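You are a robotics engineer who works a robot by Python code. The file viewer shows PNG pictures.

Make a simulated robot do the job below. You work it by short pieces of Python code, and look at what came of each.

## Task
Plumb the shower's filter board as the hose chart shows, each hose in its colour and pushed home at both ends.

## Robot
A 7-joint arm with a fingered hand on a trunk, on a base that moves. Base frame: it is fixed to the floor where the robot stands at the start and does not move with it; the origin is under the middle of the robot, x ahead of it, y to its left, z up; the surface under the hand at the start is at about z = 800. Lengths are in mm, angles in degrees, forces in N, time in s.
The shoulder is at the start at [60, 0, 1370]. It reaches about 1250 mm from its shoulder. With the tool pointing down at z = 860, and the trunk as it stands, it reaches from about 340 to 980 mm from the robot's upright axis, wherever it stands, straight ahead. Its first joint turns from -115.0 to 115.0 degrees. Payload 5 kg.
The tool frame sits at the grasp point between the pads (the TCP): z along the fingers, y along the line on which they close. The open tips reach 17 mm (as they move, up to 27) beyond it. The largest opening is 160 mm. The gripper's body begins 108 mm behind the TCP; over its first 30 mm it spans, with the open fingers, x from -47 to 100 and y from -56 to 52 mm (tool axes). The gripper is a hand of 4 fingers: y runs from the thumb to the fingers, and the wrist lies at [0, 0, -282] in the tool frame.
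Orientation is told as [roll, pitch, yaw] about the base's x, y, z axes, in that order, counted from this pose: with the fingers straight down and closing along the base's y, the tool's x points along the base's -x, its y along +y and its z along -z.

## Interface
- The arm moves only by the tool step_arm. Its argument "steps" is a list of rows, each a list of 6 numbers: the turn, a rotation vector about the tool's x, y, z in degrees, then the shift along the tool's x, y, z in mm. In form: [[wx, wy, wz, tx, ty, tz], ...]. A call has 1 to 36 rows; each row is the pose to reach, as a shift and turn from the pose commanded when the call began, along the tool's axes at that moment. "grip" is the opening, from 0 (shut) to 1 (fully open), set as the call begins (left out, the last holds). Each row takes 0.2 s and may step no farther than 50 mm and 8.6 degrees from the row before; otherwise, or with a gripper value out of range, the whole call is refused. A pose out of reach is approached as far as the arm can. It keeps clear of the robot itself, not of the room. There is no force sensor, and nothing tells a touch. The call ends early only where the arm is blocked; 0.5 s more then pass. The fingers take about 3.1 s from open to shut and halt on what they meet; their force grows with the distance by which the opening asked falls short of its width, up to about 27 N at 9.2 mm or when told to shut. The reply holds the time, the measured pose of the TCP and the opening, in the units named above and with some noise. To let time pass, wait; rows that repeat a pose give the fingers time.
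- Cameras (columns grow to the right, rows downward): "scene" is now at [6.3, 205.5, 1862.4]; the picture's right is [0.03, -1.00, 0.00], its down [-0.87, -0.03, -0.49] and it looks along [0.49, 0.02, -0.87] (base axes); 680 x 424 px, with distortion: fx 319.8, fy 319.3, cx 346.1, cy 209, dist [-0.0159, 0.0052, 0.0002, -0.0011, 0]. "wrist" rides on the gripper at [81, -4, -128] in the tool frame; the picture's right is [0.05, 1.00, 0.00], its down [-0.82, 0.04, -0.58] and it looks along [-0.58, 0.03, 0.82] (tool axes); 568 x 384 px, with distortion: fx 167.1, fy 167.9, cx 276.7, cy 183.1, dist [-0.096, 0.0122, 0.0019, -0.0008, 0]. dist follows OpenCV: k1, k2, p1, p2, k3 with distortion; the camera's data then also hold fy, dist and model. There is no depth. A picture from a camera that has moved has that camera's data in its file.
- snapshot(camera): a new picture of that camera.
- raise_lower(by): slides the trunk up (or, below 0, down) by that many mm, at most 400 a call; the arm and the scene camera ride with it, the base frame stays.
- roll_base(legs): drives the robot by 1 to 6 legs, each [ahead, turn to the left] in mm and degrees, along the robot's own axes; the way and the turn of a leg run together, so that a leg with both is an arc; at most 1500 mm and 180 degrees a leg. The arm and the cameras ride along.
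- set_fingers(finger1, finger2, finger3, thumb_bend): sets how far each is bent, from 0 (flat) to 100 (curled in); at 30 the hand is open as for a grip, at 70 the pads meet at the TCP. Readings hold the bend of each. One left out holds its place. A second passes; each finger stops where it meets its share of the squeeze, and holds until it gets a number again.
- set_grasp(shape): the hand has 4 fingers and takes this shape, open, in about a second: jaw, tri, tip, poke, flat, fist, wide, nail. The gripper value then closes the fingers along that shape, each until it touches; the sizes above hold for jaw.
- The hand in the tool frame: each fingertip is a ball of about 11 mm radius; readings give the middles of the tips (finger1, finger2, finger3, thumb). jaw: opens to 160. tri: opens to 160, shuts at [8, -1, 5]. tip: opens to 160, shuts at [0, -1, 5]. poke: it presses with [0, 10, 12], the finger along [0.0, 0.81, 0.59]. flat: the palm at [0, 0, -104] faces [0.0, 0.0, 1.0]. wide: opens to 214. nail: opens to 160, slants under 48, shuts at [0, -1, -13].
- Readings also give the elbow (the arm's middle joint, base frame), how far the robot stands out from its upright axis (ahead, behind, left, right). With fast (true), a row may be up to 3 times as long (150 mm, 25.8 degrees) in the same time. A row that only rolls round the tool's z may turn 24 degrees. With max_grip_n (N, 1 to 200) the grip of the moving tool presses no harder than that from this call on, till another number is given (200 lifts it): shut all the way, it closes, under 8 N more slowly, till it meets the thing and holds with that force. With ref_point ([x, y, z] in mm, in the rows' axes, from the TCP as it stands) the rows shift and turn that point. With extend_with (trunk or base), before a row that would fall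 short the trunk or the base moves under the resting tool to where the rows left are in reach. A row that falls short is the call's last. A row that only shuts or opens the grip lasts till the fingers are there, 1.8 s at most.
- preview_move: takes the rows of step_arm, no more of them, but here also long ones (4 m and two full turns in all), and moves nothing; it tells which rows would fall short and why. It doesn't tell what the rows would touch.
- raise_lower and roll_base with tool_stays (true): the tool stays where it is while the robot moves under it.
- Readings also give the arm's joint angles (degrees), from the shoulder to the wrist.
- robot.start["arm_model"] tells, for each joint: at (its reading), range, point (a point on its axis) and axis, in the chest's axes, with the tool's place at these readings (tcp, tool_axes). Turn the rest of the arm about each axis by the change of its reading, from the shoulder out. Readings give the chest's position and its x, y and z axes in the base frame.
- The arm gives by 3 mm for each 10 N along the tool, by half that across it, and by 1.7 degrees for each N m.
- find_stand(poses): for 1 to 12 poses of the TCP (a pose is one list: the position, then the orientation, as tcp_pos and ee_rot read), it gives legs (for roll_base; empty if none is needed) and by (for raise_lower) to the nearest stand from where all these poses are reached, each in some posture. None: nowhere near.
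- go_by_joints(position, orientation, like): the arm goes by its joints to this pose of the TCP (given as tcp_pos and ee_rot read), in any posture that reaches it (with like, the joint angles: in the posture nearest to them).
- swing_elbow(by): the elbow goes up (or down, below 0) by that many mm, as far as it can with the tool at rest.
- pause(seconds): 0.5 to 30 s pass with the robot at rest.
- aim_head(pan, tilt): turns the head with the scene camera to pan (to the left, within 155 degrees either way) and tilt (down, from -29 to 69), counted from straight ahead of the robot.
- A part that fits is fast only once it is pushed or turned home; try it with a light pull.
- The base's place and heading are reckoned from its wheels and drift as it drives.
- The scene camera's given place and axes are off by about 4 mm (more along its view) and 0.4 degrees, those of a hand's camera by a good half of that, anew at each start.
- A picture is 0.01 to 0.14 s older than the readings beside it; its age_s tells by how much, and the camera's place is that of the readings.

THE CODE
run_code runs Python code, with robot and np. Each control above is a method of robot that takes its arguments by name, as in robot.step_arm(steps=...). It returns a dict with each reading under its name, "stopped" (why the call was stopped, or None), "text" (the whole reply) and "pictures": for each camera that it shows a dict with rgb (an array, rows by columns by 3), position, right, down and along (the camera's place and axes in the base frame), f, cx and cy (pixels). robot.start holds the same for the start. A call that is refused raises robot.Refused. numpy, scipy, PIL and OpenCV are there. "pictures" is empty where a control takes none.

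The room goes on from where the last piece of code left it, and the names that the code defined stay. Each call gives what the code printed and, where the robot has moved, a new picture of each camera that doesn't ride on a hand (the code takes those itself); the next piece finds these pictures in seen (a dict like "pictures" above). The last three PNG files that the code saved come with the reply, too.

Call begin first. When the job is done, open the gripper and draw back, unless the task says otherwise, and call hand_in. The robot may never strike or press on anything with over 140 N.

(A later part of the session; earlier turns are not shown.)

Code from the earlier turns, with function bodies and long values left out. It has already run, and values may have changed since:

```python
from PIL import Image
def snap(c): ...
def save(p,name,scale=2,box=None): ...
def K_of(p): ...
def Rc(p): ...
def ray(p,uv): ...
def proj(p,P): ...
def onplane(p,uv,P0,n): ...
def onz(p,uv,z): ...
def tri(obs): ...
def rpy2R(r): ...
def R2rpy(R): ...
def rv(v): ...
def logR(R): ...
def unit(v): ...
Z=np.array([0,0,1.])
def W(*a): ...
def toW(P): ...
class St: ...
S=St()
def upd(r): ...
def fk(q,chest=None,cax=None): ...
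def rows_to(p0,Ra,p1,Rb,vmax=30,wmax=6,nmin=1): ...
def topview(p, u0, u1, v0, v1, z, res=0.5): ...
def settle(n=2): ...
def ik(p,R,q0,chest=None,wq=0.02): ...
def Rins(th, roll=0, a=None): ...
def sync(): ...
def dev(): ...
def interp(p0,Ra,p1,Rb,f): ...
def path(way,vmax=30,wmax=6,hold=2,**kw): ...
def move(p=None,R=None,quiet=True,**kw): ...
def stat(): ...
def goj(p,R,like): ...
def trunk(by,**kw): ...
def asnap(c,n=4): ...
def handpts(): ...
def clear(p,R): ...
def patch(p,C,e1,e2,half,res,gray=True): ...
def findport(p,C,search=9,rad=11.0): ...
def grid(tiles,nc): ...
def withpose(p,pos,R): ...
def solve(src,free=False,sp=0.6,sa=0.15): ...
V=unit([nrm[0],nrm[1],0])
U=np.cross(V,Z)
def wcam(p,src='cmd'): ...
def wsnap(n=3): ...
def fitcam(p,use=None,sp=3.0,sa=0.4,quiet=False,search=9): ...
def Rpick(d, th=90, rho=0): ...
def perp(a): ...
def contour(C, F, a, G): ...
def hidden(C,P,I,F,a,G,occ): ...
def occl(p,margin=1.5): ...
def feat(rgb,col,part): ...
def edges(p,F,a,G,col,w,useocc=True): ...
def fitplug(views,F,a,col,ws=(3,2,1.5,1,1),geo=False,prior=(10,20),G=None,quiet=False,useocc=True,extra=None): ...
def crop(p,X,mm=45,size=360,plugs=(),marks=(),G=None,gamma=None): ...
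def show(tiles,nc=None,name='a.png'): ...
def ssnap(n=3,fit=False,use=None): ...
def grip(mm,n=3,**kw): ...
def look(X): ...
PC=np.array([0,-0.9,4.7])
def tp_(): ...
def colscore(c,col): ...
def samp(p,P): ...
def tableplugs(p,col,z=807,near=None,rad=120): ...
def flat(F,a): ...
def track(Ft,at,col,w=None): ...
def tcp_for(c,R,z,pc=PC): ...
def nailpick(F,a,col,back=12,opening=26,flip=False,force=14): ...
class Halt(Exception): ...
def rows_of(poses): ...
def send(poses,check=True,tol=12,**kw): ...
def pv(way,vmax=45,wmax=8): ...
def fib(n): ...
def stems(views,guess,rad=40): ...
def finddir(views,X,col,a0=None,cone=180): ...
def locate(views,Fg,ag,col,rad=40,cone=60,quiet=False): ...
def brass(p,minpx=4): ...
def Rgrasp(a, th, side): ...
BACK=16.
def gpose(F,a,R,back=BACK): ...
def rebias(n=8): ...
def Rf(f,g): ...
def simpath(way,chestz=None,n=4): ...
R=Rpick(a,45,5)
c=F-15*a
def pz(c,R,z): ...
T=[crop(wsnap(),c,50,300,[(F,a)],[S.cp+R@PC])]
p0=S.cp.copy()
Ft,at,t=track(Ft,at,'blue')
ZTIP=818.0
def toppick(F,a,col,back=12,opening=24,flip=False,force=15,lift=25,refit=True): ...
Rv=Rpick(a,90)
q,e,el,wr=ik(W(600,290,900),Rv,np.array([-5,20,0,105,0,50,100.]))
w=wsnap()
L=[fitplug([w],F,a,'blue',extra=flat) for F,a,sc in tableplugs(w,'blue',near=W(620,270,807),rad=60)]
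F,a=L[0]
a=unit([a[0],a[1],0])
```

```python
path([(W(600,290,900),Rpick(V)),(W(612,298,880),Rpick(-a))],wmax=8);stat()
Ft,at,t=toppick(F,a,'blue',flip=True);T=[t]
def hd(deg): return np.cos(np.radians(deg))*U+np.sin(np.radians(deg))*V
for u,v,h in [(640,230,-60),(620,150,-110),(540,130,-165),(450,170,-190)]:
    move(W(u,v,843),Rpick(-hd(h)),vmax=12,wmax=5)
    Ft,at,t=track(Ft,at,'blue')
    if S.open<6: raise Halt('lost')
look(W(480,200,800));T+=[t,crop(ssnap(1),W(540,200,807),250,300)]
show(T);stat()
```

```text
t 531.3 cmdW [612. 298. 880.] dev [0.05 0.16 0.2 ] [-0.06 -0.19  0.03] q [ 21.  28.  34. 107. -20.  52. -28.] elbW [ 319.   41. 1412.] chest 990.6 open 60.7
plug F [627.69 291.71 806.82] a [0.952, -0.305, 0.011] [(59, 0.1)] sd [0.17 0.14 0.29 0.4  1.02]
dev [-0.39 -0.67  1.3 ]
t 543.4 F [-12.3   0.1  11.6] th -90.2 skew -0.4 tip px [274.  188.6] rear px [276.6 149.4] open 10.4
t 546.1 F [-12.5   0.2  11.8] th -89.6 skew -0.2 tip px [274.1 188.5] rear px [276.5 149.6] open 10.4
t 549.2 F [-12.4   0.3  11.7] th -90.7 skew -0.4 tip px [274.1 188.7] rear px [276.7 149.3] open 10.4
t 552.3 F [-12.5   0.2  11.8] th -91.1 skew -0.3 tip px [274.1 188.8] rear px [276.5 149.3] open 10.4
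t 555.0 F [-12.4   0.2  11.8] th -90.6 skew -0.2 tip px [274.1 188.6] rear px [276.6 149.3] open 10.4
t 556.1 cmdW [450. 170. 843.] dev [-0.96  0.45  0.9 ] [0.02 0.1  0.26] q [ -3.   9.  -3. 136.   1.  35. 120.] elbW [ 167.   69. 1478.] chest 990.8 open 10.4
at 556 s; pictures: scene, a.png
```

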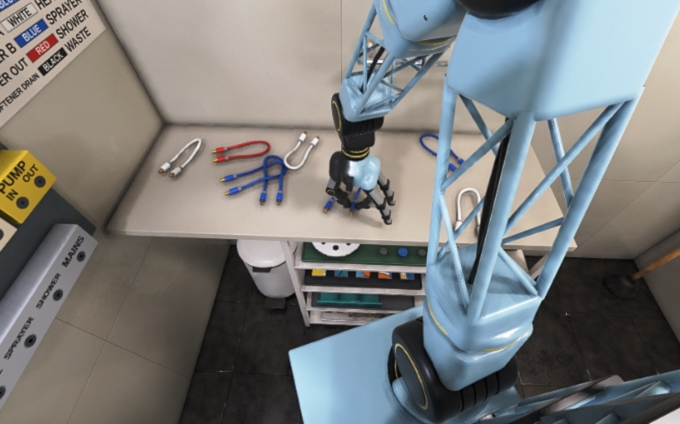

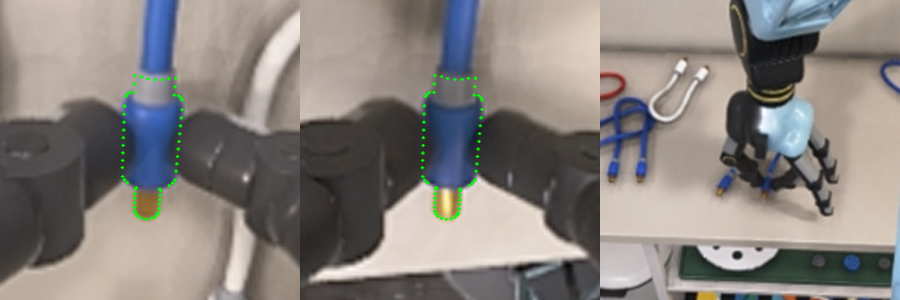

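```python
path([(W(390,200,840),Rpick(-hd(155))),(W(344,235,835),Rpick(-hd(150)))],vmax=10,wmax=4)
move(W(344,235,818.5),None,vmax=4);stat()
Ft,at,t=track(Ft,at,'blue')
F=S.cp+S.cR@Ft;a=S.cR@at
grip(40,5,max_grip_n=200)
move(S.cp+Z*45,None,vmax=8)
w1=wsnap()
move(W(400,220,900),None)
move(W(400,220,900),Rpick(V),wmax=8)
move(W(375,225,870),Rpick(hd(150),70),wmax=7)
w2=wsnap();look(W(360,230,807));s=ssnap()
F,a=locate([w1,w2,s],F,a,'blue')
show([crop(p,F,50,300,[(F,a)],gamma=0.8) for p in (w1,w2,s)]+[crop(s,W(440,230,807),200,300)]);stat()
```

```text
t 561.5 cmdW [344.  235.  818.5] dev [-0.28  0.94 -0.6 ] [ 0.4  -0.11  0.16] q [-15.   6.   0. 145.   0.  29. 156.] elbW [ 134.   80. 1484.] chest 990.8 open 10.4
t 561.5 F [-12.3   0.1  13. ] th -85.0 skew -0.3 tip px [274.1 187.1] rear px [276.5 150.1] open 10.4
plug F [334.46 241.66 799.09] a [-0.831, 0.517, -0.207] [(55, 0.17), (63, 0.3), (68, 0.32)] sd [0.11 0.12 0.32 0.43 1.01]
t 575.3 cmdW [375. 225. 870.] dev [-0.29  0.39 -0.7 ] [-0.   -0.   -0.04] q [ -1.   9.  -1. 134.  20.  52. -53.] elbW [ 165.   64. 1475.] chest 990.8 open 40.7
at 575 s; pictures: scene, a.png
```

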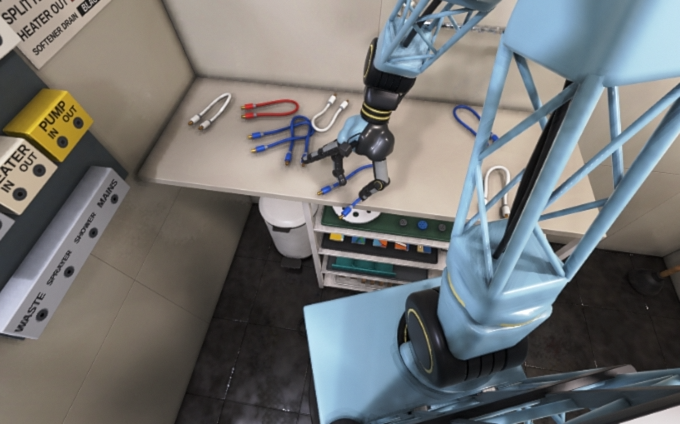

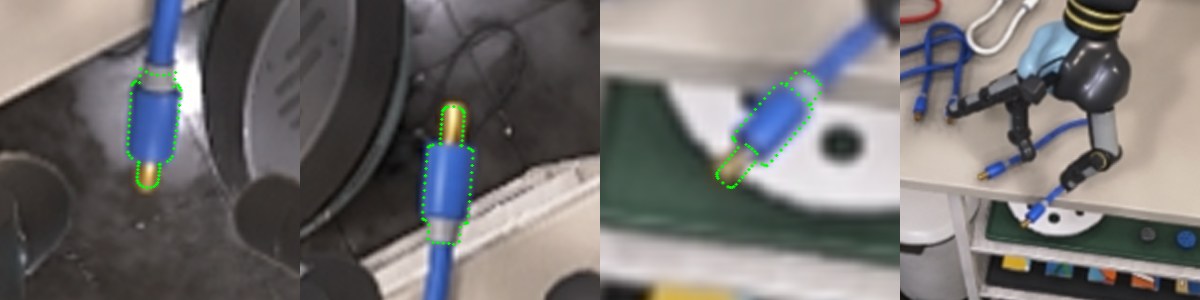

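```python
def edgepick(F,a,col,th=40,rho=22,views=(),opening=32,force=200,back=BACK):
    d=unit([a[0],a[1],0]);side=np.cos(np.radians(rho))*Z+np.sin(np.radians(rho))*np.cross(Z,d)
    R=Rgrasp(a,th,side);tg=gpose(F,a,R,back)
    grip(opening,1,max_grip_n=force)
    move(tg+side*60,R);move(tg+side*28,R,vmax=12)
    w=wsnap();s=ssnap()
    F,a=fitplug(list(views)+[w,s],F,a,col)
    R=Rgrasp(a,th,side);tg=gpose(F,a,R,back)
    move(tg,R,vmax=5,hold=3);print('dev',toW(dev()[0]),toW(dev()[1]))
    t0=crop(wsnap(2),F-8*a,50,300,[(F,a)],[S.cp+S.cR@PC],gamma=0.7)
    Ft,at=S.cR.T@(F-S.cp),S.cR.T@a
    p0=S.cp.copy()
    send([(p0,R)]*4+[(p0+Z*h,R) for h in (2,6,12,18,24,28,28,28)],grip=0)
    Ft,at,t=track(Ft,at,col)
    return Ft,at,[t0,t]
Ft,at,T=edgepick(F,a,'blue',views=[w2]);print(tp_())
Rh=Rgrasp(hd(150),40,Z)
move(W(420,190,845),Rh,vmax=8,wmax=3)
Ft,at,t=track(Ft,at,'blue');T.append(t)
look(S.cp)
T.append(crop(ssnap(1),S.cp+W(40,-20,0),130,300))
show(T);print(tp_())
```

```text
plug F [333.8 242.  801.2] a [-0.839, 0.529, -0.123] [(63, 0.31), (60, 0.29), (69, 0.23)] sd [0.12 0.13 0.31 0.57 0.91]
dev [ 0.95  0.61 -0.44] [-0.18 -0.34  0.16]
t 585.4 F [ 7.3 -1.5 20.7] th 43.4 skew -1.2 tip px [274.4 143.1] rear px [273.6 186.8] open 12.3
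[29.7, 95.8, 3.5] [0.3, 14.2, 6.1] [-30.1, 97.8, 4.0] [0.9, -17.9, 3.3] open 12.3 bend [26.0, 69.0, 25.0, 66.0]
t 588.7 F [ 9.8 -1.4 16.8] th 41.0 skew -1.1 tip px [274.6 142.5] rear px [273.7 186.9] open 12.2
[29.7, 95.8, 3.5] [0.3, 14.2, 6.1] [-30.1, 97.8, 4.0] [0.9, -17.9, 3.3] open 12.2 bend [26.0, 69.0, 25.0, 66.0]
at 590 s; pictures: scene, a.png
```

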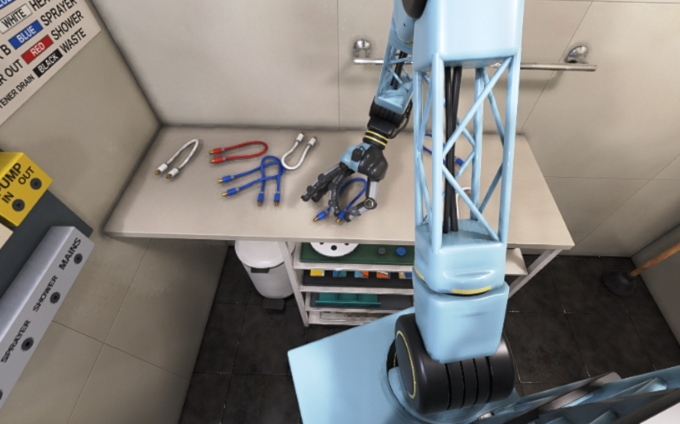

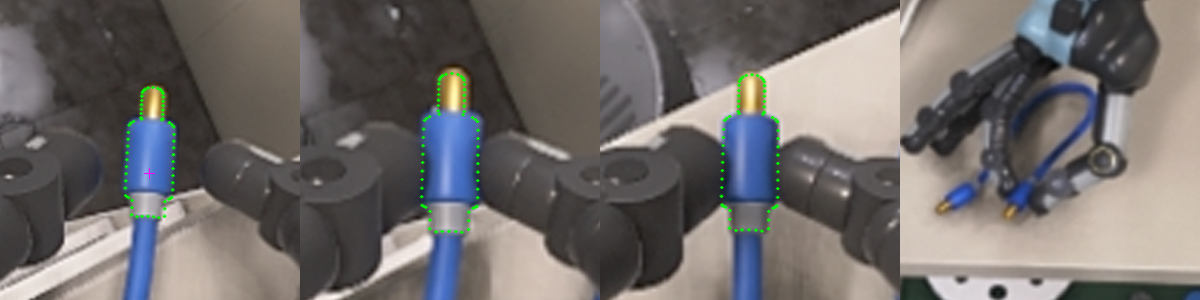

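```python
move(W(490,120,862),None,vmax=10)
Ft,at,t=track(Ft,at,'blue');T=[t];T2=[]
for f3 in (60,75,85):
    upd(robot.set_fingers(finger1=0,finger3=f3));upd(robot.pause(seconds=1.5));print(tp_())
    Ft,at,t=track(Ft,at,'blue');T.append(t)
    T2.append(crop(wsnap(1),S.cp+S.cR@np.array([-20,0,-20]),110,400,gamma=0.7))
show(T);show(T2,name='b.png')
```

```text
t 592.8 F [10.  -1.4 16.7] th 42.6 skew -1.3 tip px [274.5 142.2] rear px [273.8 187. ] open 12.2
[30.0, 121.0, -10.8] [0.3, 14.2, 6.1] [-29.5, 53.8, 14.1] [0.9, -17.9, 3.3] open 128.0 bend [4.0, 69.0, 47.0, 66.0]
t 595.4 F [10.  -1.5 16.6] th 42.8 skew -1.3 tip px [274.5 142.2] rear px [273.8 187. ] open 128.0
[30.0, 121.0, -10.8] [0.3, 14.2, 6.1] [-30.2, 14.5, 9.4] [0.9, -17.9, 3.3] open 128.0 bend [4.0, 69.0, 68.0, 66.0]
t 597.9 F [10.1 -1.4 16.5] th 42.7 skew -1.4 tip px [274.5 142.2] rear px [273.8 187. ] open 128.0
[30.0, 121.0, -10.8] [0.3, 14.2, 6.1] [-29.8, -5.2, -2.4] [0.9, -17.9, 3.3] open 127.9 bend [4.0, 69.0, 77.0, 66.0]
t 600.4 F [ 9.6 -1.6 16.8] th 41.5 skew -1.7 tip px [274.3 142.7] rear px [273.8 187.2] open 127.9
at 601 s; pictures: scene, a.png, b.png
```

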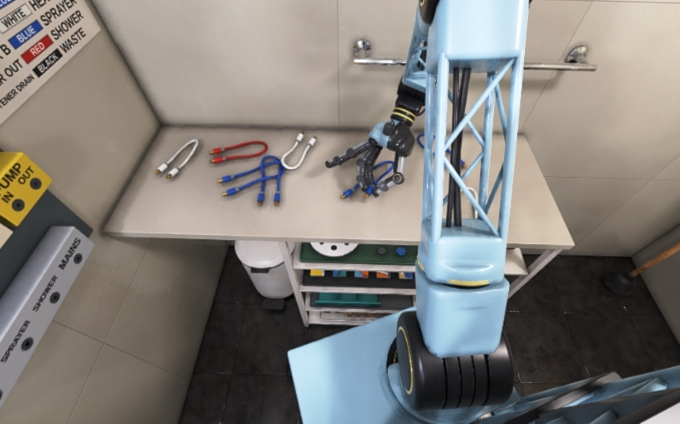

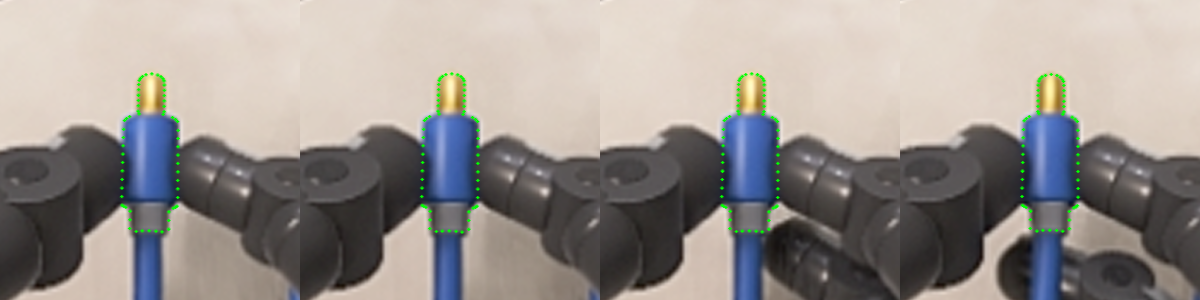

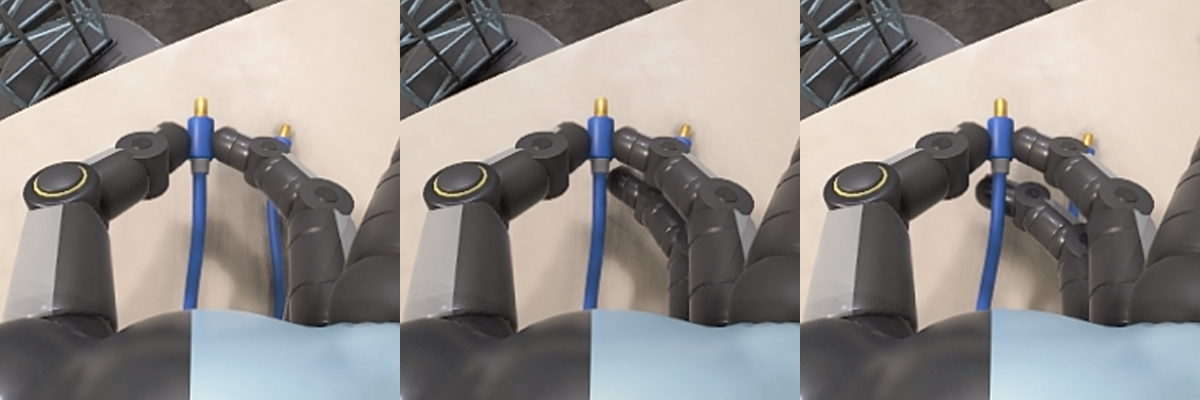

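```python
def gap(): return np.linalg.norm(S.tips[1]-S.tips[3])-21
def track(Ft,at,col,w=None):
    w=w or wsnap(2)
    Fi,ai=fitplug([w],S.cp+S.cR@Ft,S.cR@at,col,ws=(3,1.5,1,1),prior=(3,8),quiet=True)
    Ft,at=S.cR.T@(Fi-S.cp),S.cR.T@ai
    print('t',S.r['clock'],'F',Ft.round(1),'th %.1f skew %.1f'%(np.degrees(np.arctan2(at[0],at[2])),np.degrees(np.arcsin(at[1]))),'tip',proj(w,Fi+14*ai).round(1),'rear',proj(w,Fi-31*ai).round(1),'gap %.1f'%gap())
    return Ft,at,crop(w,Fi-15*ai,50,300,[(Fi,ai)],gamma=0.7)
upd(robot.pause(seconds=2));print(tp_())
Ft,at,t=track(Ft,at,'blue');T=[t];T2=[]
for z in (900,940,980,1020,1060):
    move(W(490+(z-860)*0.15,120,z),None,vmax=8)
    Ft,at,t=track(Ft,at,'blue');T.append(t)
    T2.append(crop(ssnap(1),S.cp+W(50,-20,-90),200,300))
    if gap()<5: break
print(tp_())
show(T[1:]+T2,len(T2))
```

```text
[30.0, 121.0, -10.8] [0.3, 12.9, 6.6] [-29.8, -5.2, -2.4] [0.9, -17.9, 3.3] open 127.6 bend [4.0, 69.0, 77.0, 66.0]
t 605.4 F [ 6.8 -1.9 19.2] th 38.3 skew -2.6 tip [273.6 144.7] rear [273.9 187.5] gap 10.0
t 608.2 F [ 5.3 -2.  20.5] th 36.8 skew -2.8 tip [273.4 145.8] rear [273.9 187.8] gap 10.0
t 611.3 F [ 3.9 -2.2 22.1] th 34.7 skew -2.9 tip [273.1 146.7] rear [273.8 187.6] gap 10.0
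t 613.8 F [ 3.9 -2.2 21.9] th 34.3 skew -3.1 tip [273.  146.8] rear [273.8 187.6] gap 10.0
t 616.9 F [ 3.9 -2.2 21.9] th 34.1 skew -3.1 tip [273.  146.8] rear [273.8 187.6] gap 10.0
t 619.5 F [ 3.8 -2.3 22.1] th 34.6 skew -3.1 tip [273.  146.7] rear [273.8 187.6] gap 10.0
[30.2, 120.6, -10.9] [0.3, 12.9, 6.6] [-29.7, -5.3, -2.5] [0.9, -17.9, 3.3] open 127.1 bend [4.0, 69.0, 77.0, 66.0]
at 620 s; pictures: scene, a.png
```

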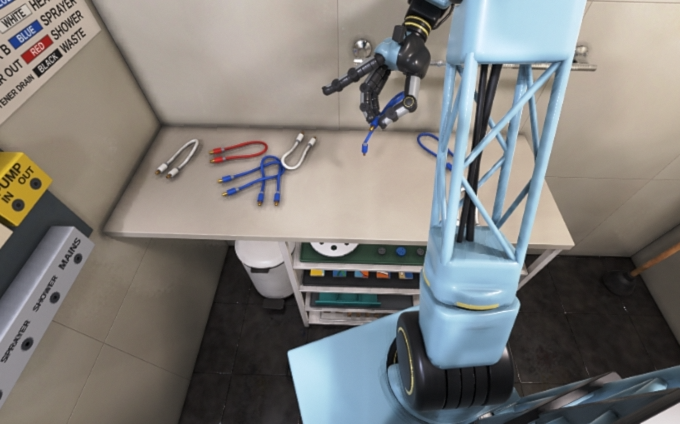

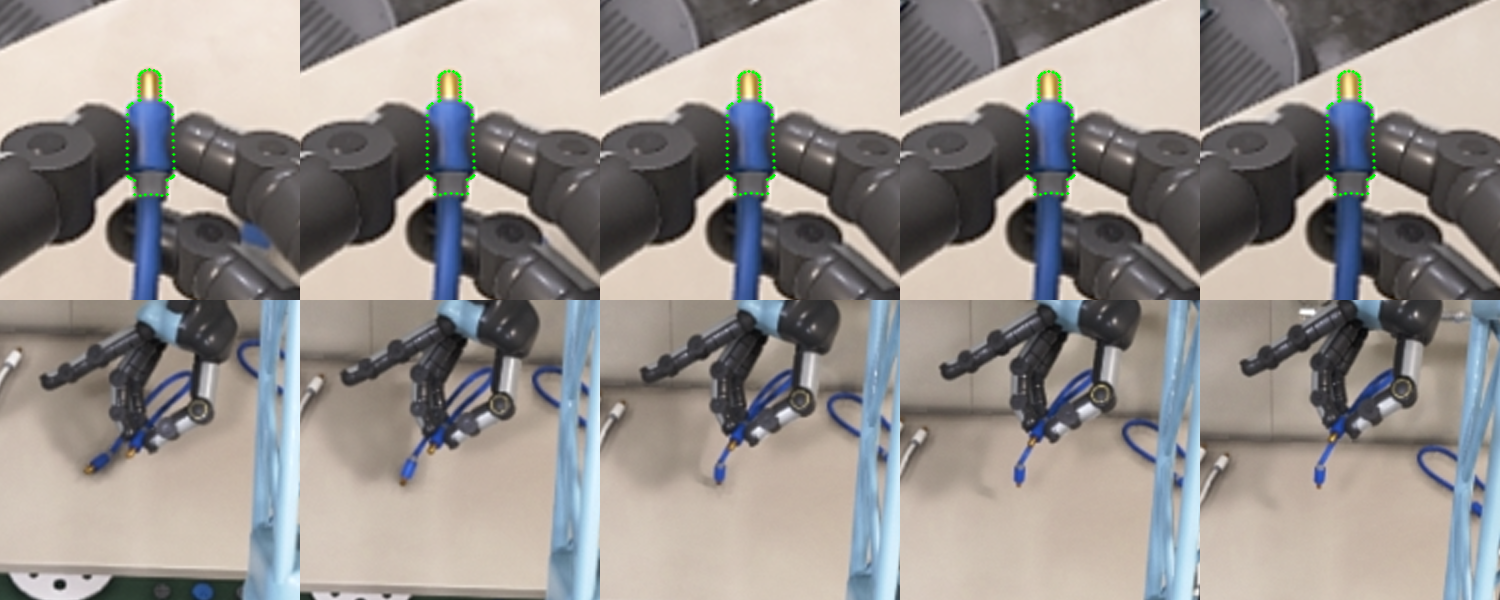

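```python
def meas(Ft,at,col,fit=False,use=None,mm=50,n=3):
    w=wsnap(n);s=ssnap(n,fit,use)
    F,a=fitplug([w,s],S.cp+S.cR@Ft,S.cR@at,col,ws=(2.5,1.5,1,1),prior=(4,8),quiet=True)
    Ft,at=S.cR.T@(F-S.cp),S.cR.T@a
    d=Ft-PC;th=np.arctan2(at[0],at[2])
    print('t',S.r['clock'],'F',Ft.round(1),'th %.1f skew %.1f'%(np.degrees(th),np.degrees(np.arcsin(at[1]))),'back %.1f out %.1f'%(d@at,-(d[0]*np.cos(th)-d[2]*np.sin(th))),'tip',proj(w,F+14*a).round(1),'rear',proj(w,F-31*a).round(1),'gap %.1f'%gap())
    return Ft,at,[crop(p,F-8*a,mm,300,[(F,a)],[S.cp+S.cR@PC],gamma=0.7) for p in (w,s)],s
def Rhead(h,th,roll): return Rins(th,roll,hd(h))
T=[]
look(W(520,180,1000))
for h,ro in [(120,90),(95,90),(85,65),(80,40)]:
    move(W(520,200,1060),Rhead(h,35,ro),vmax=8,wmax=3)
    Ft,at,t,s=meas(Ft,at,'blue');T+=t+[crop(s,S.cp+W(0,-60,-70),180,300)]
    if gap()<5: break
show(T[0::3]+T[1::3]+T[2::3],len(T)//3);stat()
```

```text
t 624.2 F [ 4.9 -2.2 19.6] th 33.1 skew -2.8 back 15.2 out 4.1 tip [273.2 146.9] rear [273.8 188.1] gap 10.0
t 627.7 F [ 4.3 -2.2 20.5] th 33.0 skew -2.9 back 15.6 out 4.9 tip [273.1 147.1] rear [273.7 187.9] gap 10.0
t 630.7 F [ 4.4 -2.3 20. ] th 33.4 skew -2.9 back 15.3 out 4.8 tip [273.  147.2] rear [273.7 188.2] gap 9.7
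t 634.3 F [ 3.3 -2.5 21. ] th 33.6 skew -3.4 back 15.4 out 6.3 tip [272.7 147.8] rear [273.7 188.6] gap 8.8
t 634.3 cmdW [ 520.  200. 1060.] dev [-0.41  0.43  0.3 ] [-0.13 -0.11  0.02] q [ 16.  18. -14. 117.  59.  95.   4.] elbW [ 247.   26. 1453.] chest 989.3 open 127.0
at 635 s; pictures: scene, a.png
```

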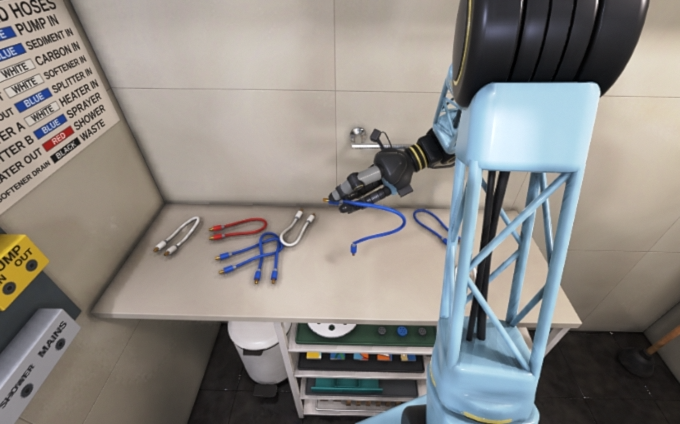

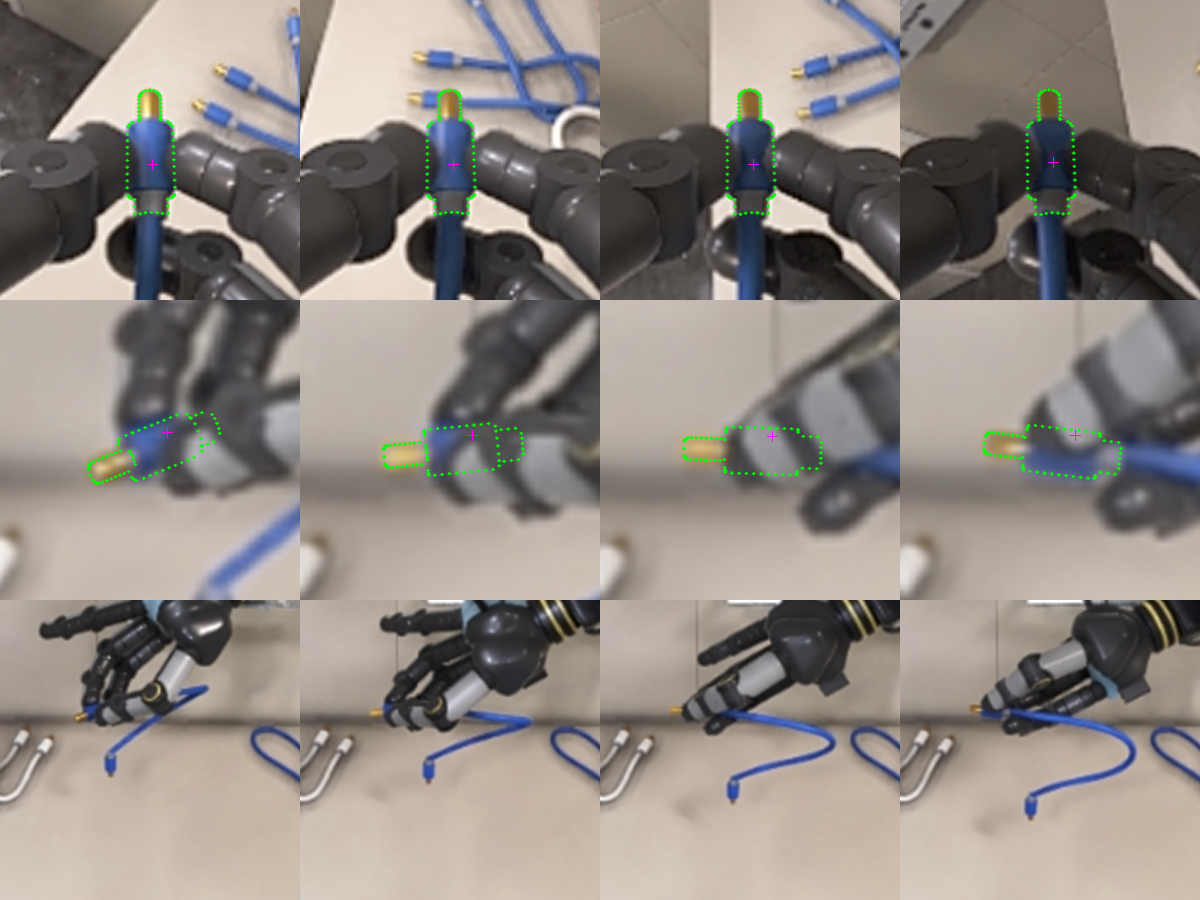

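```python
T=[]
move(W(500,200,1040),Rhead(130,35,90),vmax=8,wmax=4)
Ft,at,t,s=meas(Ft,at,'blue');T.append(crop(s,S.cp+W(40,-40,-70),180,300))
for u,v,z in [(480,200,960),(470,200,900),(460,200,855)]:
    move(W(u,v,z),Rhead(150,35,90),vmax=8,wmax=4)
    T.append(crop(ssnap(1),S.cp+W(40,-40,-40),180,300))
Ft,at,t=track(Ft,at,'blue')
upd(robot.set_fingers(finger3=0));upd(robot.pause(seconds=3));print(tp_())
Ft,at,t=track(Ft,at,'blue');T.append(crop(ssnap(1),S.cp+W(40,-40,-40),180,300))
move(W(460,200,825),Rpick(hd(150),45,8),vmax=5,wmax=3)
upd(robot.set_fingers(finger2=55,thumb_bend=55))
move(S.cp+W(10,0,70),None,vmax=10)
upd(robot.set_grasp(shape='tip'));grip(60,8)
move(W(470,200,890),Rpick(hd(150)))
w=wsnap();T.append(crop(w,W(490,190,807),180,300))
show(T,3)
```

```text
t 639.6 F [ 3.3 -2.5 20.4] th 30.8 skew -3.2 back 15.3 out 5.2 tip [272.7 148.3] rear [273.7 188.3] gap 8.2
t 647.9 F [ 2.  -2.5 22.7] th 32.0 skew -3.3 tip [272.7 148.5] rear [273.7 188.3] gap 8.2
[30.2, 120.6, -10.9] [0.4, 11.8, 5.0] [-29.8, 52.6, 12.8] [0.4, -17.3, 2.9] open 126.6 bend [4.0, 70.0, 48.0, 67.0]
t 652.2 F [ 2.2 -2.5 23. ] th 34.0 skew -3.6 tip [272.6 147.9] rear [273.8 188.3] gap 8.2
at 665 s; pictures: scene, a.png
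```

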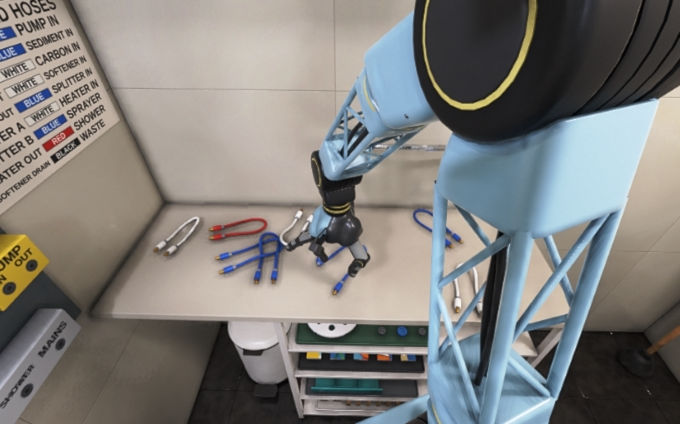

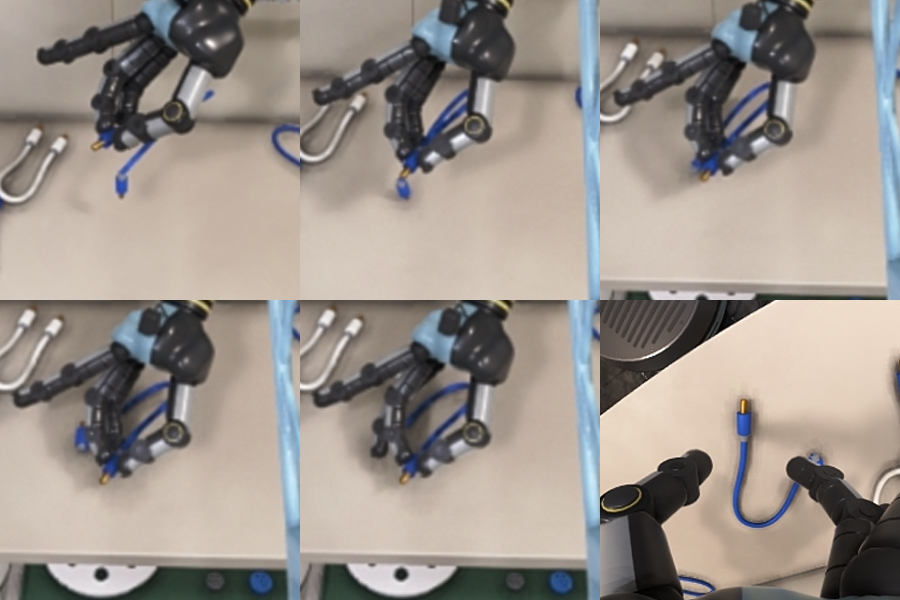

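```python
L=[fitplug([w],F,a,'blue',extra=flat) for F,a,sc in tableplugs(w,'blue',near=W(440,200,807),rad=50)]
F,a=L[0]
Ft,at,t=toppick(F,a,'blue');T=[]
p0=S.cp.copy();Rr=S.cR.copy()
for yaw in (0,-30,-60,0,35):
    move(p0,rv(Z*yaw)@Rr,wmax=5); w=wsnap(2); T.append(crop(w,S.cp+S.cR@np.array([-30,0,0]),110,320,gamma=0.8))
move(p0,Rr)
show(T);print(tp_())
```

```text
plug F [447.   203.92 806.77] a [-0.884, 0.464, 0.064] [(67, 0.11)] sd [0.11 0.12 0.3  0.44 1.37]
plug F [446.23 204.13 806.71] a [-0.887, 0.461, 0.034] [(67, 0.12)] sd [0.11 0.13 0.33 0.45 1.13]
dev [ 1.09  0.73 -0.7 ]
t 675.8 F [11.7 -1.1 10.7] th 93.3 skew 0.1 tip [275.4 142.9] rear [273.2 182.7] gap 12.2
[29.7, 94.6, 5.0] [-0.2, 6.7, 5.4] [-30.5, 94.0, 4.8] [0.1, -9.8, 3.9] open 0.0 bend [27.0, 71.0, 27.0, 70.0]
at 689 s; pictures: scene, a.png
```

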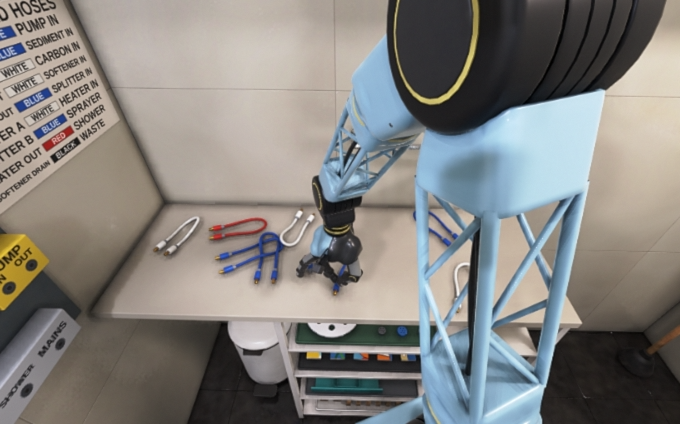

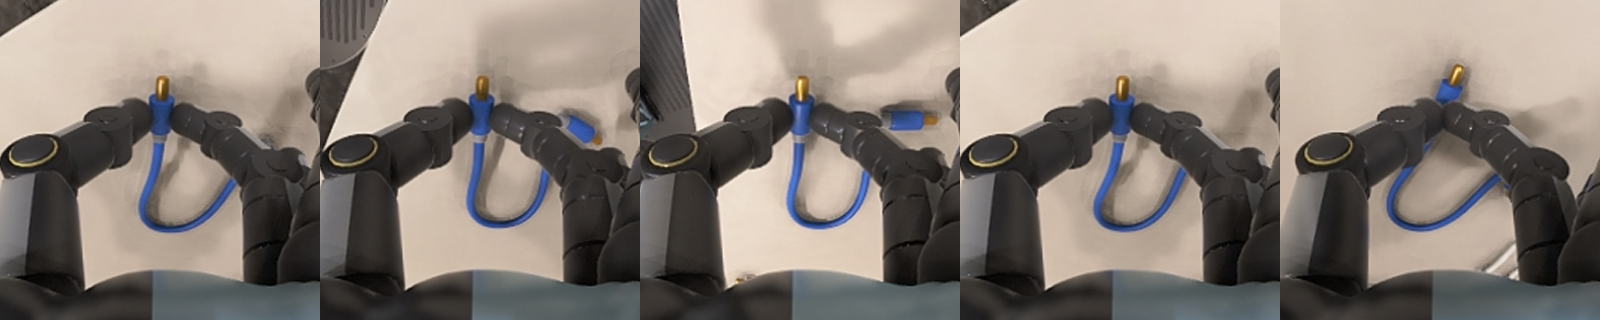

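```python
grip(70,6)
move(W(480,240,890),Rpick(hd(150)))
w=wsnap();L=[fitplug([w],F,a,'blue',extra=flat) for F,a,sc in tableplugs(w,'blue',near=W(480,230,807),rad=130)]
Image.fromarray(topview(w,380,680,80,420,805,0.6)).save('a.png')
```

```text
plug F [445.22 204.06 806.72] a [-0.982, 0.183, 0.051] [(69, 0.1)] sd [0.1  0.15 0.33 0.34 1.72]
at 693 s; pictures: scene, a.png
```

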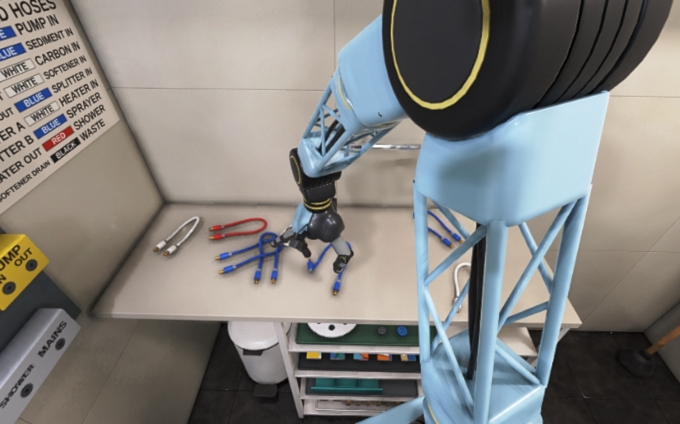

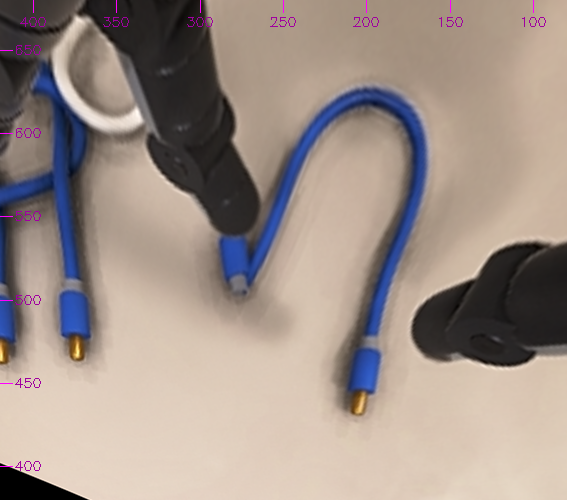

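```python
path([(W(500,270,900),Rpick(V)),(W(520,280,880),Rpick(hd(5)))],wmax=8)
w=wsnap();F,a=fitplug([w],W(537,282,806.8),hd(6),'blue',extra=flat,ws=(6,4,3,2,1,1))
Ft,at,t=toppick(F,a,'blue',back=9,opening=21,refit=False);T=[]
p0=S.cp.copy()
for h in (60,110,150,185,215,120):
    move(p0,Rpick(hd(h)),wmax=4); w=wsnap(2); T.append(crop(w,S.cp+S.cR@np.array([-20,0,0]),110,280,gamma=0.8))
    if gap()<5: break
show(T);print(tp_())
```

```text
plug F [535.54 280.93 806.79] a [0.977, 0.168, 0.128] [(65, 0.13)] sd [0.16 0.09 0.3  0.58 1.47]
dev [0.99 0.6  6.1 ]
t 709.2 F [ 8.3 -1.2 15. ] th 89.8 skew -3.5 tip [274.2 144.2] rear [274.8 184. ] gap -3.0
Traceback (most recent call last):
  File "code66", line 4, in <module>
    Ft,at,t=toppick(F,a,'blue',back=9,opening=21,refit=False);T=[]
            ~~~~~~~^^^^^^^^^^^^^^^^^^^^^^^^^^^^^^^^^^^^^^^^^^
  File "code55", line 18, in toppick
    if S.open<6: raise Halt('missed')
                 ^^^^^^^^^^^^^^^^^^^^
Halt: missed
at 709 s; pictures: scene
```

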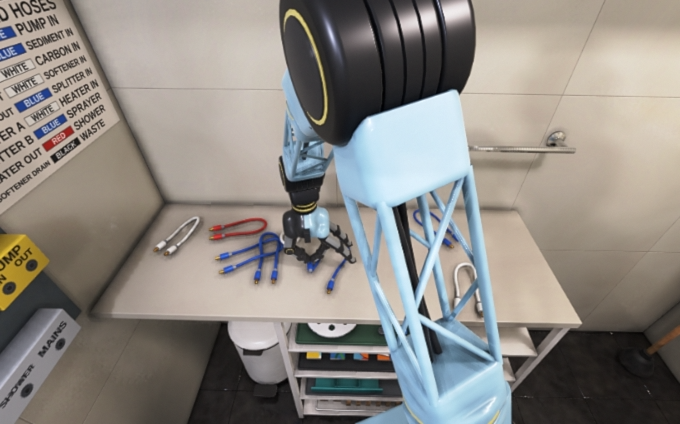

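```python
def stage(F,a,col,v=240,h=150,u=344,via=()):
    Ft,at,t=toppick(F,a,col)
    for uu,vv,hh in list(via)+[(u+35,v-15,h)]:
        move(W(uu,vv,843),Rpick(hd(hh)),vmax=10,wmax=2.5)
        if S.open<6: raise Halt('lost while dragging')
    move(W(u,v,836),Rpick(hd(h)),vmax=8,wmax=3)
    move(W(u,v,820),None,vmax=4)
    Ft,at,t=track(Ft,at,col)
    F=S.cp+S.cR@Ft;a=S.cR@at
    grip(44,4,max_grip_n=200)
    move(S.cp+Z*40,None,vmax=10)
    w1=wsnap()
    move(W(u+25,v-10,865),Rpick(hd(h),65),wmax=7)
    w2=wsnap();look(W(360,v,807));s=ssnap()
    F,a=locate([w1,w2,s],F,a,col)
    return F,a,w2,[crop(p,F,50,300,[(F,a)],gamma=0.8) for p in (w2,s)]
grip(60,4)
move(S.cp+Z*40,None)
path([(W(480,240,890),Rpick(V)),(W(465,200,880),Rpick(hd(170)))],wmax=8)
w=wsnap();L=[fitplug([w],F,a,'blue',extra=flat) for F,a,sc in tableplugs(w,'blue',near=W(440,200,807),rad=40)]
F,a,w2,T=stage(*L[0],'blue',v=250,u=338)
show(T)
```

```text
plug F [450.37 221.62 806.79] a [-0.987, 0.159, 0.035] [(68, 0.11)] sd [0.13 0.08 0.29 0.52 1.2 ]
plug F [450.03 220.88 806.88] a [-0.987, 0.158, 0.022] [(67, 0.14)] sd [0.15 0.1  0.32 0.43 1.23]
dev [-0.48  2.    0.  ]
t 728.4 F [11.4 -1.1 11.8] th 91.6 skew 0.5 tip [275.6 142.5] rear [273.  182.8] gap 10.5
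t 734.9 F [11.5 -0.9 11.7] th 90.9 skew -0.0 tip [275.6 142.4] rear [273.4 183. ] gap 10.5
plug F [328.73 255.86 796.74] a [-0.841, 0.522, -0.143] [(70, 0.22), (62, 0.25), (63, 0.34)] sd [0.11 0.11 0.38 0.47 1.33]
at 742 s; pictures: scene, a.png
```

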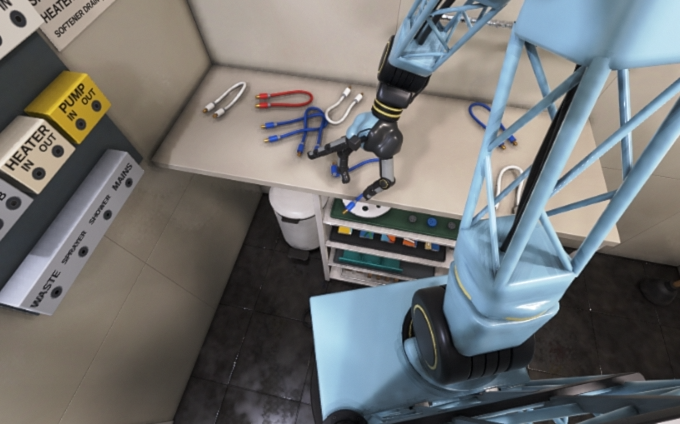

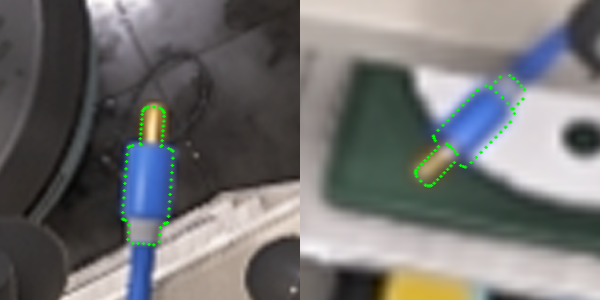

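```python
def edgeappr(F,a,col,th=42,rho=25,views=(),opening=32,back=BACK,inward=0.0):
    d=unit([a[0],a[1],0]);side=np.cos(np.radians(rho))*Z+np.sin(np.radians(rho))*np.cross(Z,d)
    R=Rgrasp(a,th,side);tg=gpose(F,a,R,back)
    grip(opening,1)
    move(tg+side*60,R);move(tg+side*28,R,vmax=12)
    w=wsnap();s=ssnap()
    F,a=fitplug(list(views)+[w,s],F,a,col)
    R=Rgrasp(a,th,side);tg=gpose(F,a,R,back)-side*inward
    move(tg,R,vmax=5,hold=3);print('dev',toW(dev()[0]),toW(dev()[1]))
    return S.cR.T@(F-S.cp),S.cR.T@a
Ft,at=edgeappr(F,a,'blue',views=[w2])
Ft,at,T,s=meas(Ft,at,'blue')
for f in (4,8,12,16,21,27,200):
    grip(0,8,max_grip_n=f);print(f,tp_())
    if f in(4,16,200): Ft,at,t,s=meas(Ft,at,'blue')
show(T+t)
```

```text
plug F [328.58 256.2  798.93] a [-0.838, 0.526, -0.146] [(62, 0.39), (56, 0.44), (65, 0.3)] sd [0.14 0.15 0.3  0.68 1.02]
dev [0.95 0.38 0.44] [-0.19 -0.04  0.14]
t 749.1 F [10.4 -1.3 18. ] th 39.9 skew -0.2 back 16.8 out 0.5 tip [274.9 141.7] rear [273.3 185.5] gap 35.2
4 [29.7, 104.9, -1.1] [-0.2, 15.8, 5.1] [-30.3, 106.5, -0.8] [-0.7, -19.4, 3.2] open 12.8 bend [19.0, 67.0, 18.0, 67.0]
t 751.9 F [10.3 -0.  17.5] th 39.7 skew -0.6 back 16.4 out 0.2 tip [276. 142.] rear [274.9 185.9] gap 14.3
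8 [30.0, 95.9, 4.0] [-0.2, 15.8, 5.1] [-30.1, 95.6, 4.2] [-0.5, -18.1, 4.3] open 11.8 bend [26.0, 67.0, 26.0, 67.0]
12 [30.3, 95.1, 5.8] [-0.9, 15.2, 5.8] [-31.3, 95.3, 4.8] [-0.5, -18.1, 4.3] open 11.3 bend [27.0, 68.0, 27.0, 67.0]
16 [30.3, 95.1, 5.8] [-0.9, 15.2, 5.8] [-31.3, 95.3, 4.8] [-0.5, -18.1, 4.3] open 11.2 bend [27.0, 68.0, 27.0, 67.0]
t 757.0 F [10.3  0.1 17.2] th 39.0 skew 0.2 back 16.2 out -0.2 tip [276.4 142.2] rear [274.7 186. ] gap 12.3
21 [30.3, 95.1, 5.8] [-0.9, 15.2, 5.8] [-31.3, 95.3, 4.8] [0.0, -16.6, 3.2] open 11.0 bend [27.0, 68.0, 27.0, 67.0]
27 [30.3, 95.1, 5.8] [-0.9, 15.2, 5.8] [-31.3, 95.3, 4.8] [-0.3, -16.8, 3.1] open 11.2 bend [27.0, 68.0, 27.0, 67.0]
200 [30.3, 95.1, 5.8] [-0.9, 15.2, 5.8] [-31.3, 95.3, 4.8] [-0.3, -16.8, 3.1] open 11.2 bend [27.0, 68.0, 27.0, 67.0]
t 762.1 F [10.3  0.  16.5] th 38.4 skew -1.1 back 15.6 out -0.8 tip [276.  142.5] rear [275.3 186.3] gap 11.1
at 762 s; pictures: scene, a.png
```

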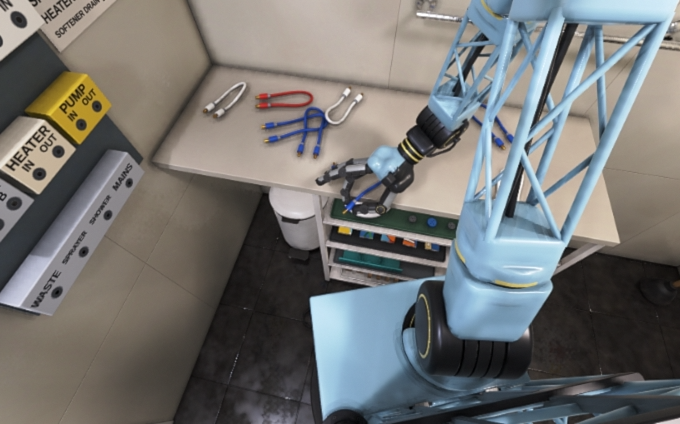

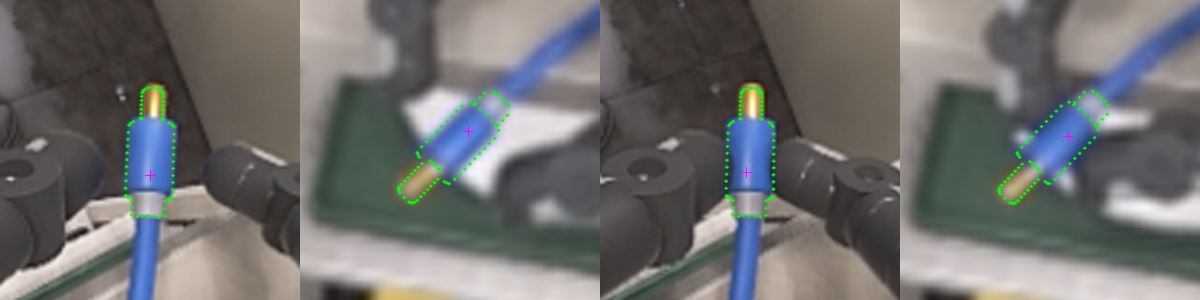

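```python
move(S.cp+Z*30,None,vmax=6)
move(W(420,210,850),Rhead(150,40,100),vmax=8,wmax=2.5)
move(W(490,170,860),Rhead(140,40,90),vmax=8,wmax=2.5)
look(W(520,170,950))
Ft,at,t,s=meas(Ft,at,'blue');T=[];th0=np.degrees(np.arctan2(at[0],at[2]))
for z in (900,940,980,1020):
    move(W(490+(z-860)*0.15,170,z),None,vmax=6)
    Ft,at,t,s=meas(Ft,at,'blue',n=2);print(S.open);T+=t+[crop(s,S.cp+W(50,-40,-70),180,300)]
    if S.open<8 or np.degrees(np.arctan2(at[0],at[2]))>th0+12: break
show(T[0::3]+T[2::3],len(T)//3)
```

```text
t 771.5 F [11.7 -0.1 16. ] th 42.8 skew -1.3 back 16.2 out -0.9 tip [275.9 140.9] rear [275.2 186. ] gap 11.1
t 773.7 F [11.8 -0.2 15.9] th 44.0 skew -1.3 back 16.2 out -0.8 tip [275.9 140.7] rear [275.2 186.1] gap 11.1
11.2
t 776.2 F [12.  -0.2 15.8] th 45.8 skew -1.6 back 16.3 out -0.4 tip [275.8 140.4] rear [275.3 186.2] gap 11.1
11.2
t 779.0 F [12.2 -0.3 15.2] th 45.8 skew -1.8 back 16.1 out -1.0 tip [275.7 140.3] rear [275.3 186.3] gap 11.1
11.2
t 782.6 F [12.2 -0.4 15.4] th 46.7 skew -1.5 back 16.2 out -0.5 tip [275.7 140.2] rear [275.  186.3] gap 11.1
11.5
at 783 s; pictures: scene, a.png
```

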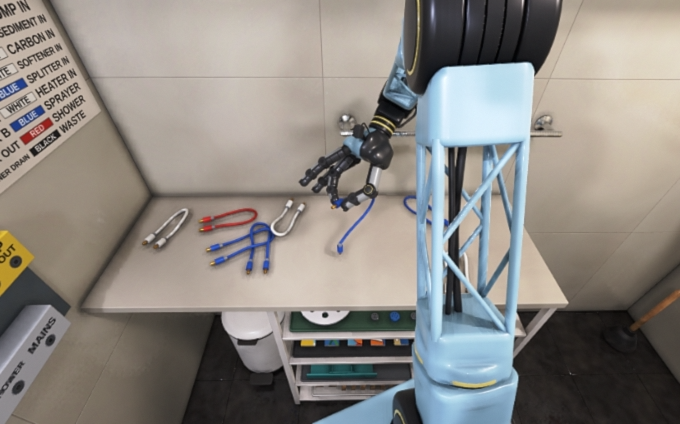

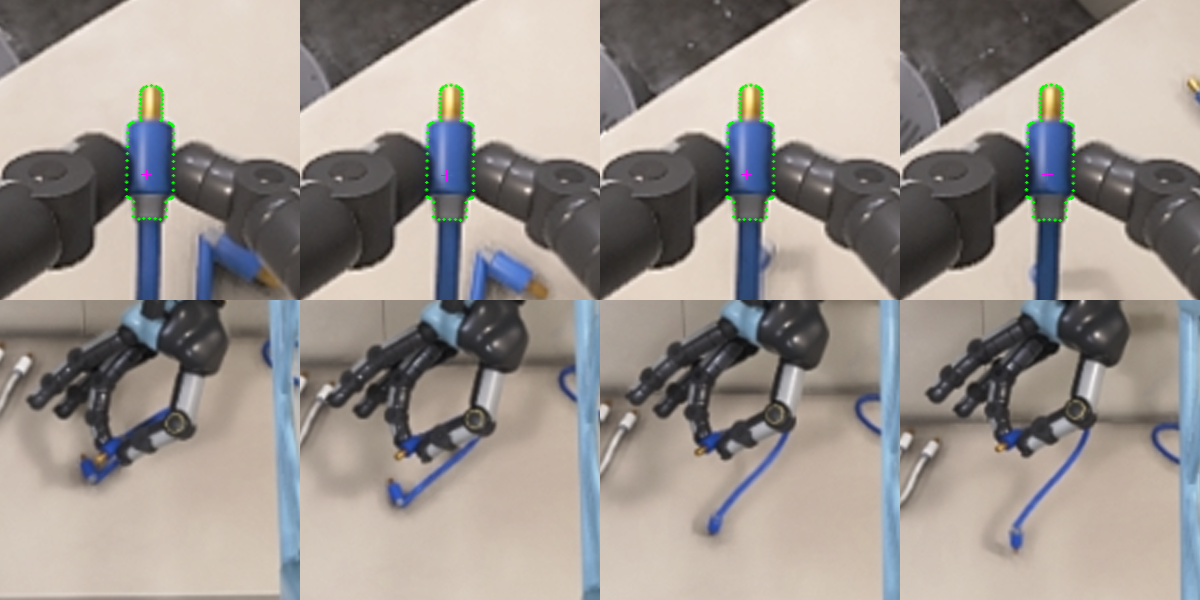

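```python
way=[(W(490,220,1070),Rhead(105,46,70)),(W(450,330,1130),Rhead(80,46,30)),(W(420,400,1150),Rhead(75,46,0))]
simpath(way)
T=[]
for p,R in way:
    move(p,R,vmax=12,wmax=4)
    Ft,at,t=track(Ft,at,'blue');print(S.open)
    if S.open<8: raise Halt('lost')
look(S.cp+W(0,-30,-60))
for i in range(2):
    Ft,at,t,s=meas(Ft,at,'blue');move(S.cp+Z*(20 if i==0 else -20),None,vmax=2)
Ft,at,t,s=meas(Ft,at,'blue');T=t+[crop(s,S.cp+W(0,-80,-90),200,300)]
show(T);stat();print(tp_())
```

```text
[ 490.  220. 1070.] [  8.  11. -11. 111.  40.  89. -18.] 0.0 elb [ 195.   44. 1470.] wr [ 608.   49. 1261.]
[ 450.  330. 1130.] [  2.  12. -11. 115.  61.  96.  25.] 0.0 elb [ 195.   60. 1470.] wr [ 589.  107. 1231.]
[ 420.  400. 1150.] [ -3.  16. -10. 121.  79. 103.  41.] 0.0 elb [ 226.   88. 1456.] wr [ 565.  158. 1150.]
t 787.3 F [12.2 -0.4 14.6] th 44.1 skew -1.5 tip [275.6 140.7] rear [275.  186.6] gap 11.1
11.5
t 791.5 F [12.6 -0.9 15.2] th 50.4 skew -2.9 tip [274.9 139.5] rear [275.3 186.3] gap 11.6
11.5
t 794.6 F [12.3 -1.  15.8] th 50.2 skew -3.9 tip [274.5 139.6] rear [275.7 186.1] gap 11.6
11.5
t 796.5 F [13.5 -1.1 13.8] th 53.3 skew -4.2 back 16.2 out -0.7 tip [274.3 138.9] rear [275.8 186.4] gap 11.6
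t 800.5 F [13.2 -1.1 14.3] th 53.0 skew -4.5 back 16.3 out -0.3 tip [274.2 139. ] rear [276.  186.3] gap 11.5
t 804.5 F [13.3 -1.2 14.1] th 52.4 skew -4.6 back 16.3 out -0.7 tip [274.2 139. ] rear [276.  186.4] gap 11.5
t 804.5 cmdW [ 420.  400. 1150.] dev [0.85 0.6  0.3 ] [ 0.31  0.07 -0.14] q [ -0.  16.  -7. 121.  79. 103.  41.] elbW [ 226.   82. 1457.] chest 989.4 open 11.6
[30.3, 95.1, 5.8] [-0.9, 15.2, 5.8] [-31.3, 95.3, 4.8] [0.0, -17.1, 2.7] open 11.6 bend [27.0, 68.0, 27.0, 67.0]
at 805 s; pictures: scene, a.png
```

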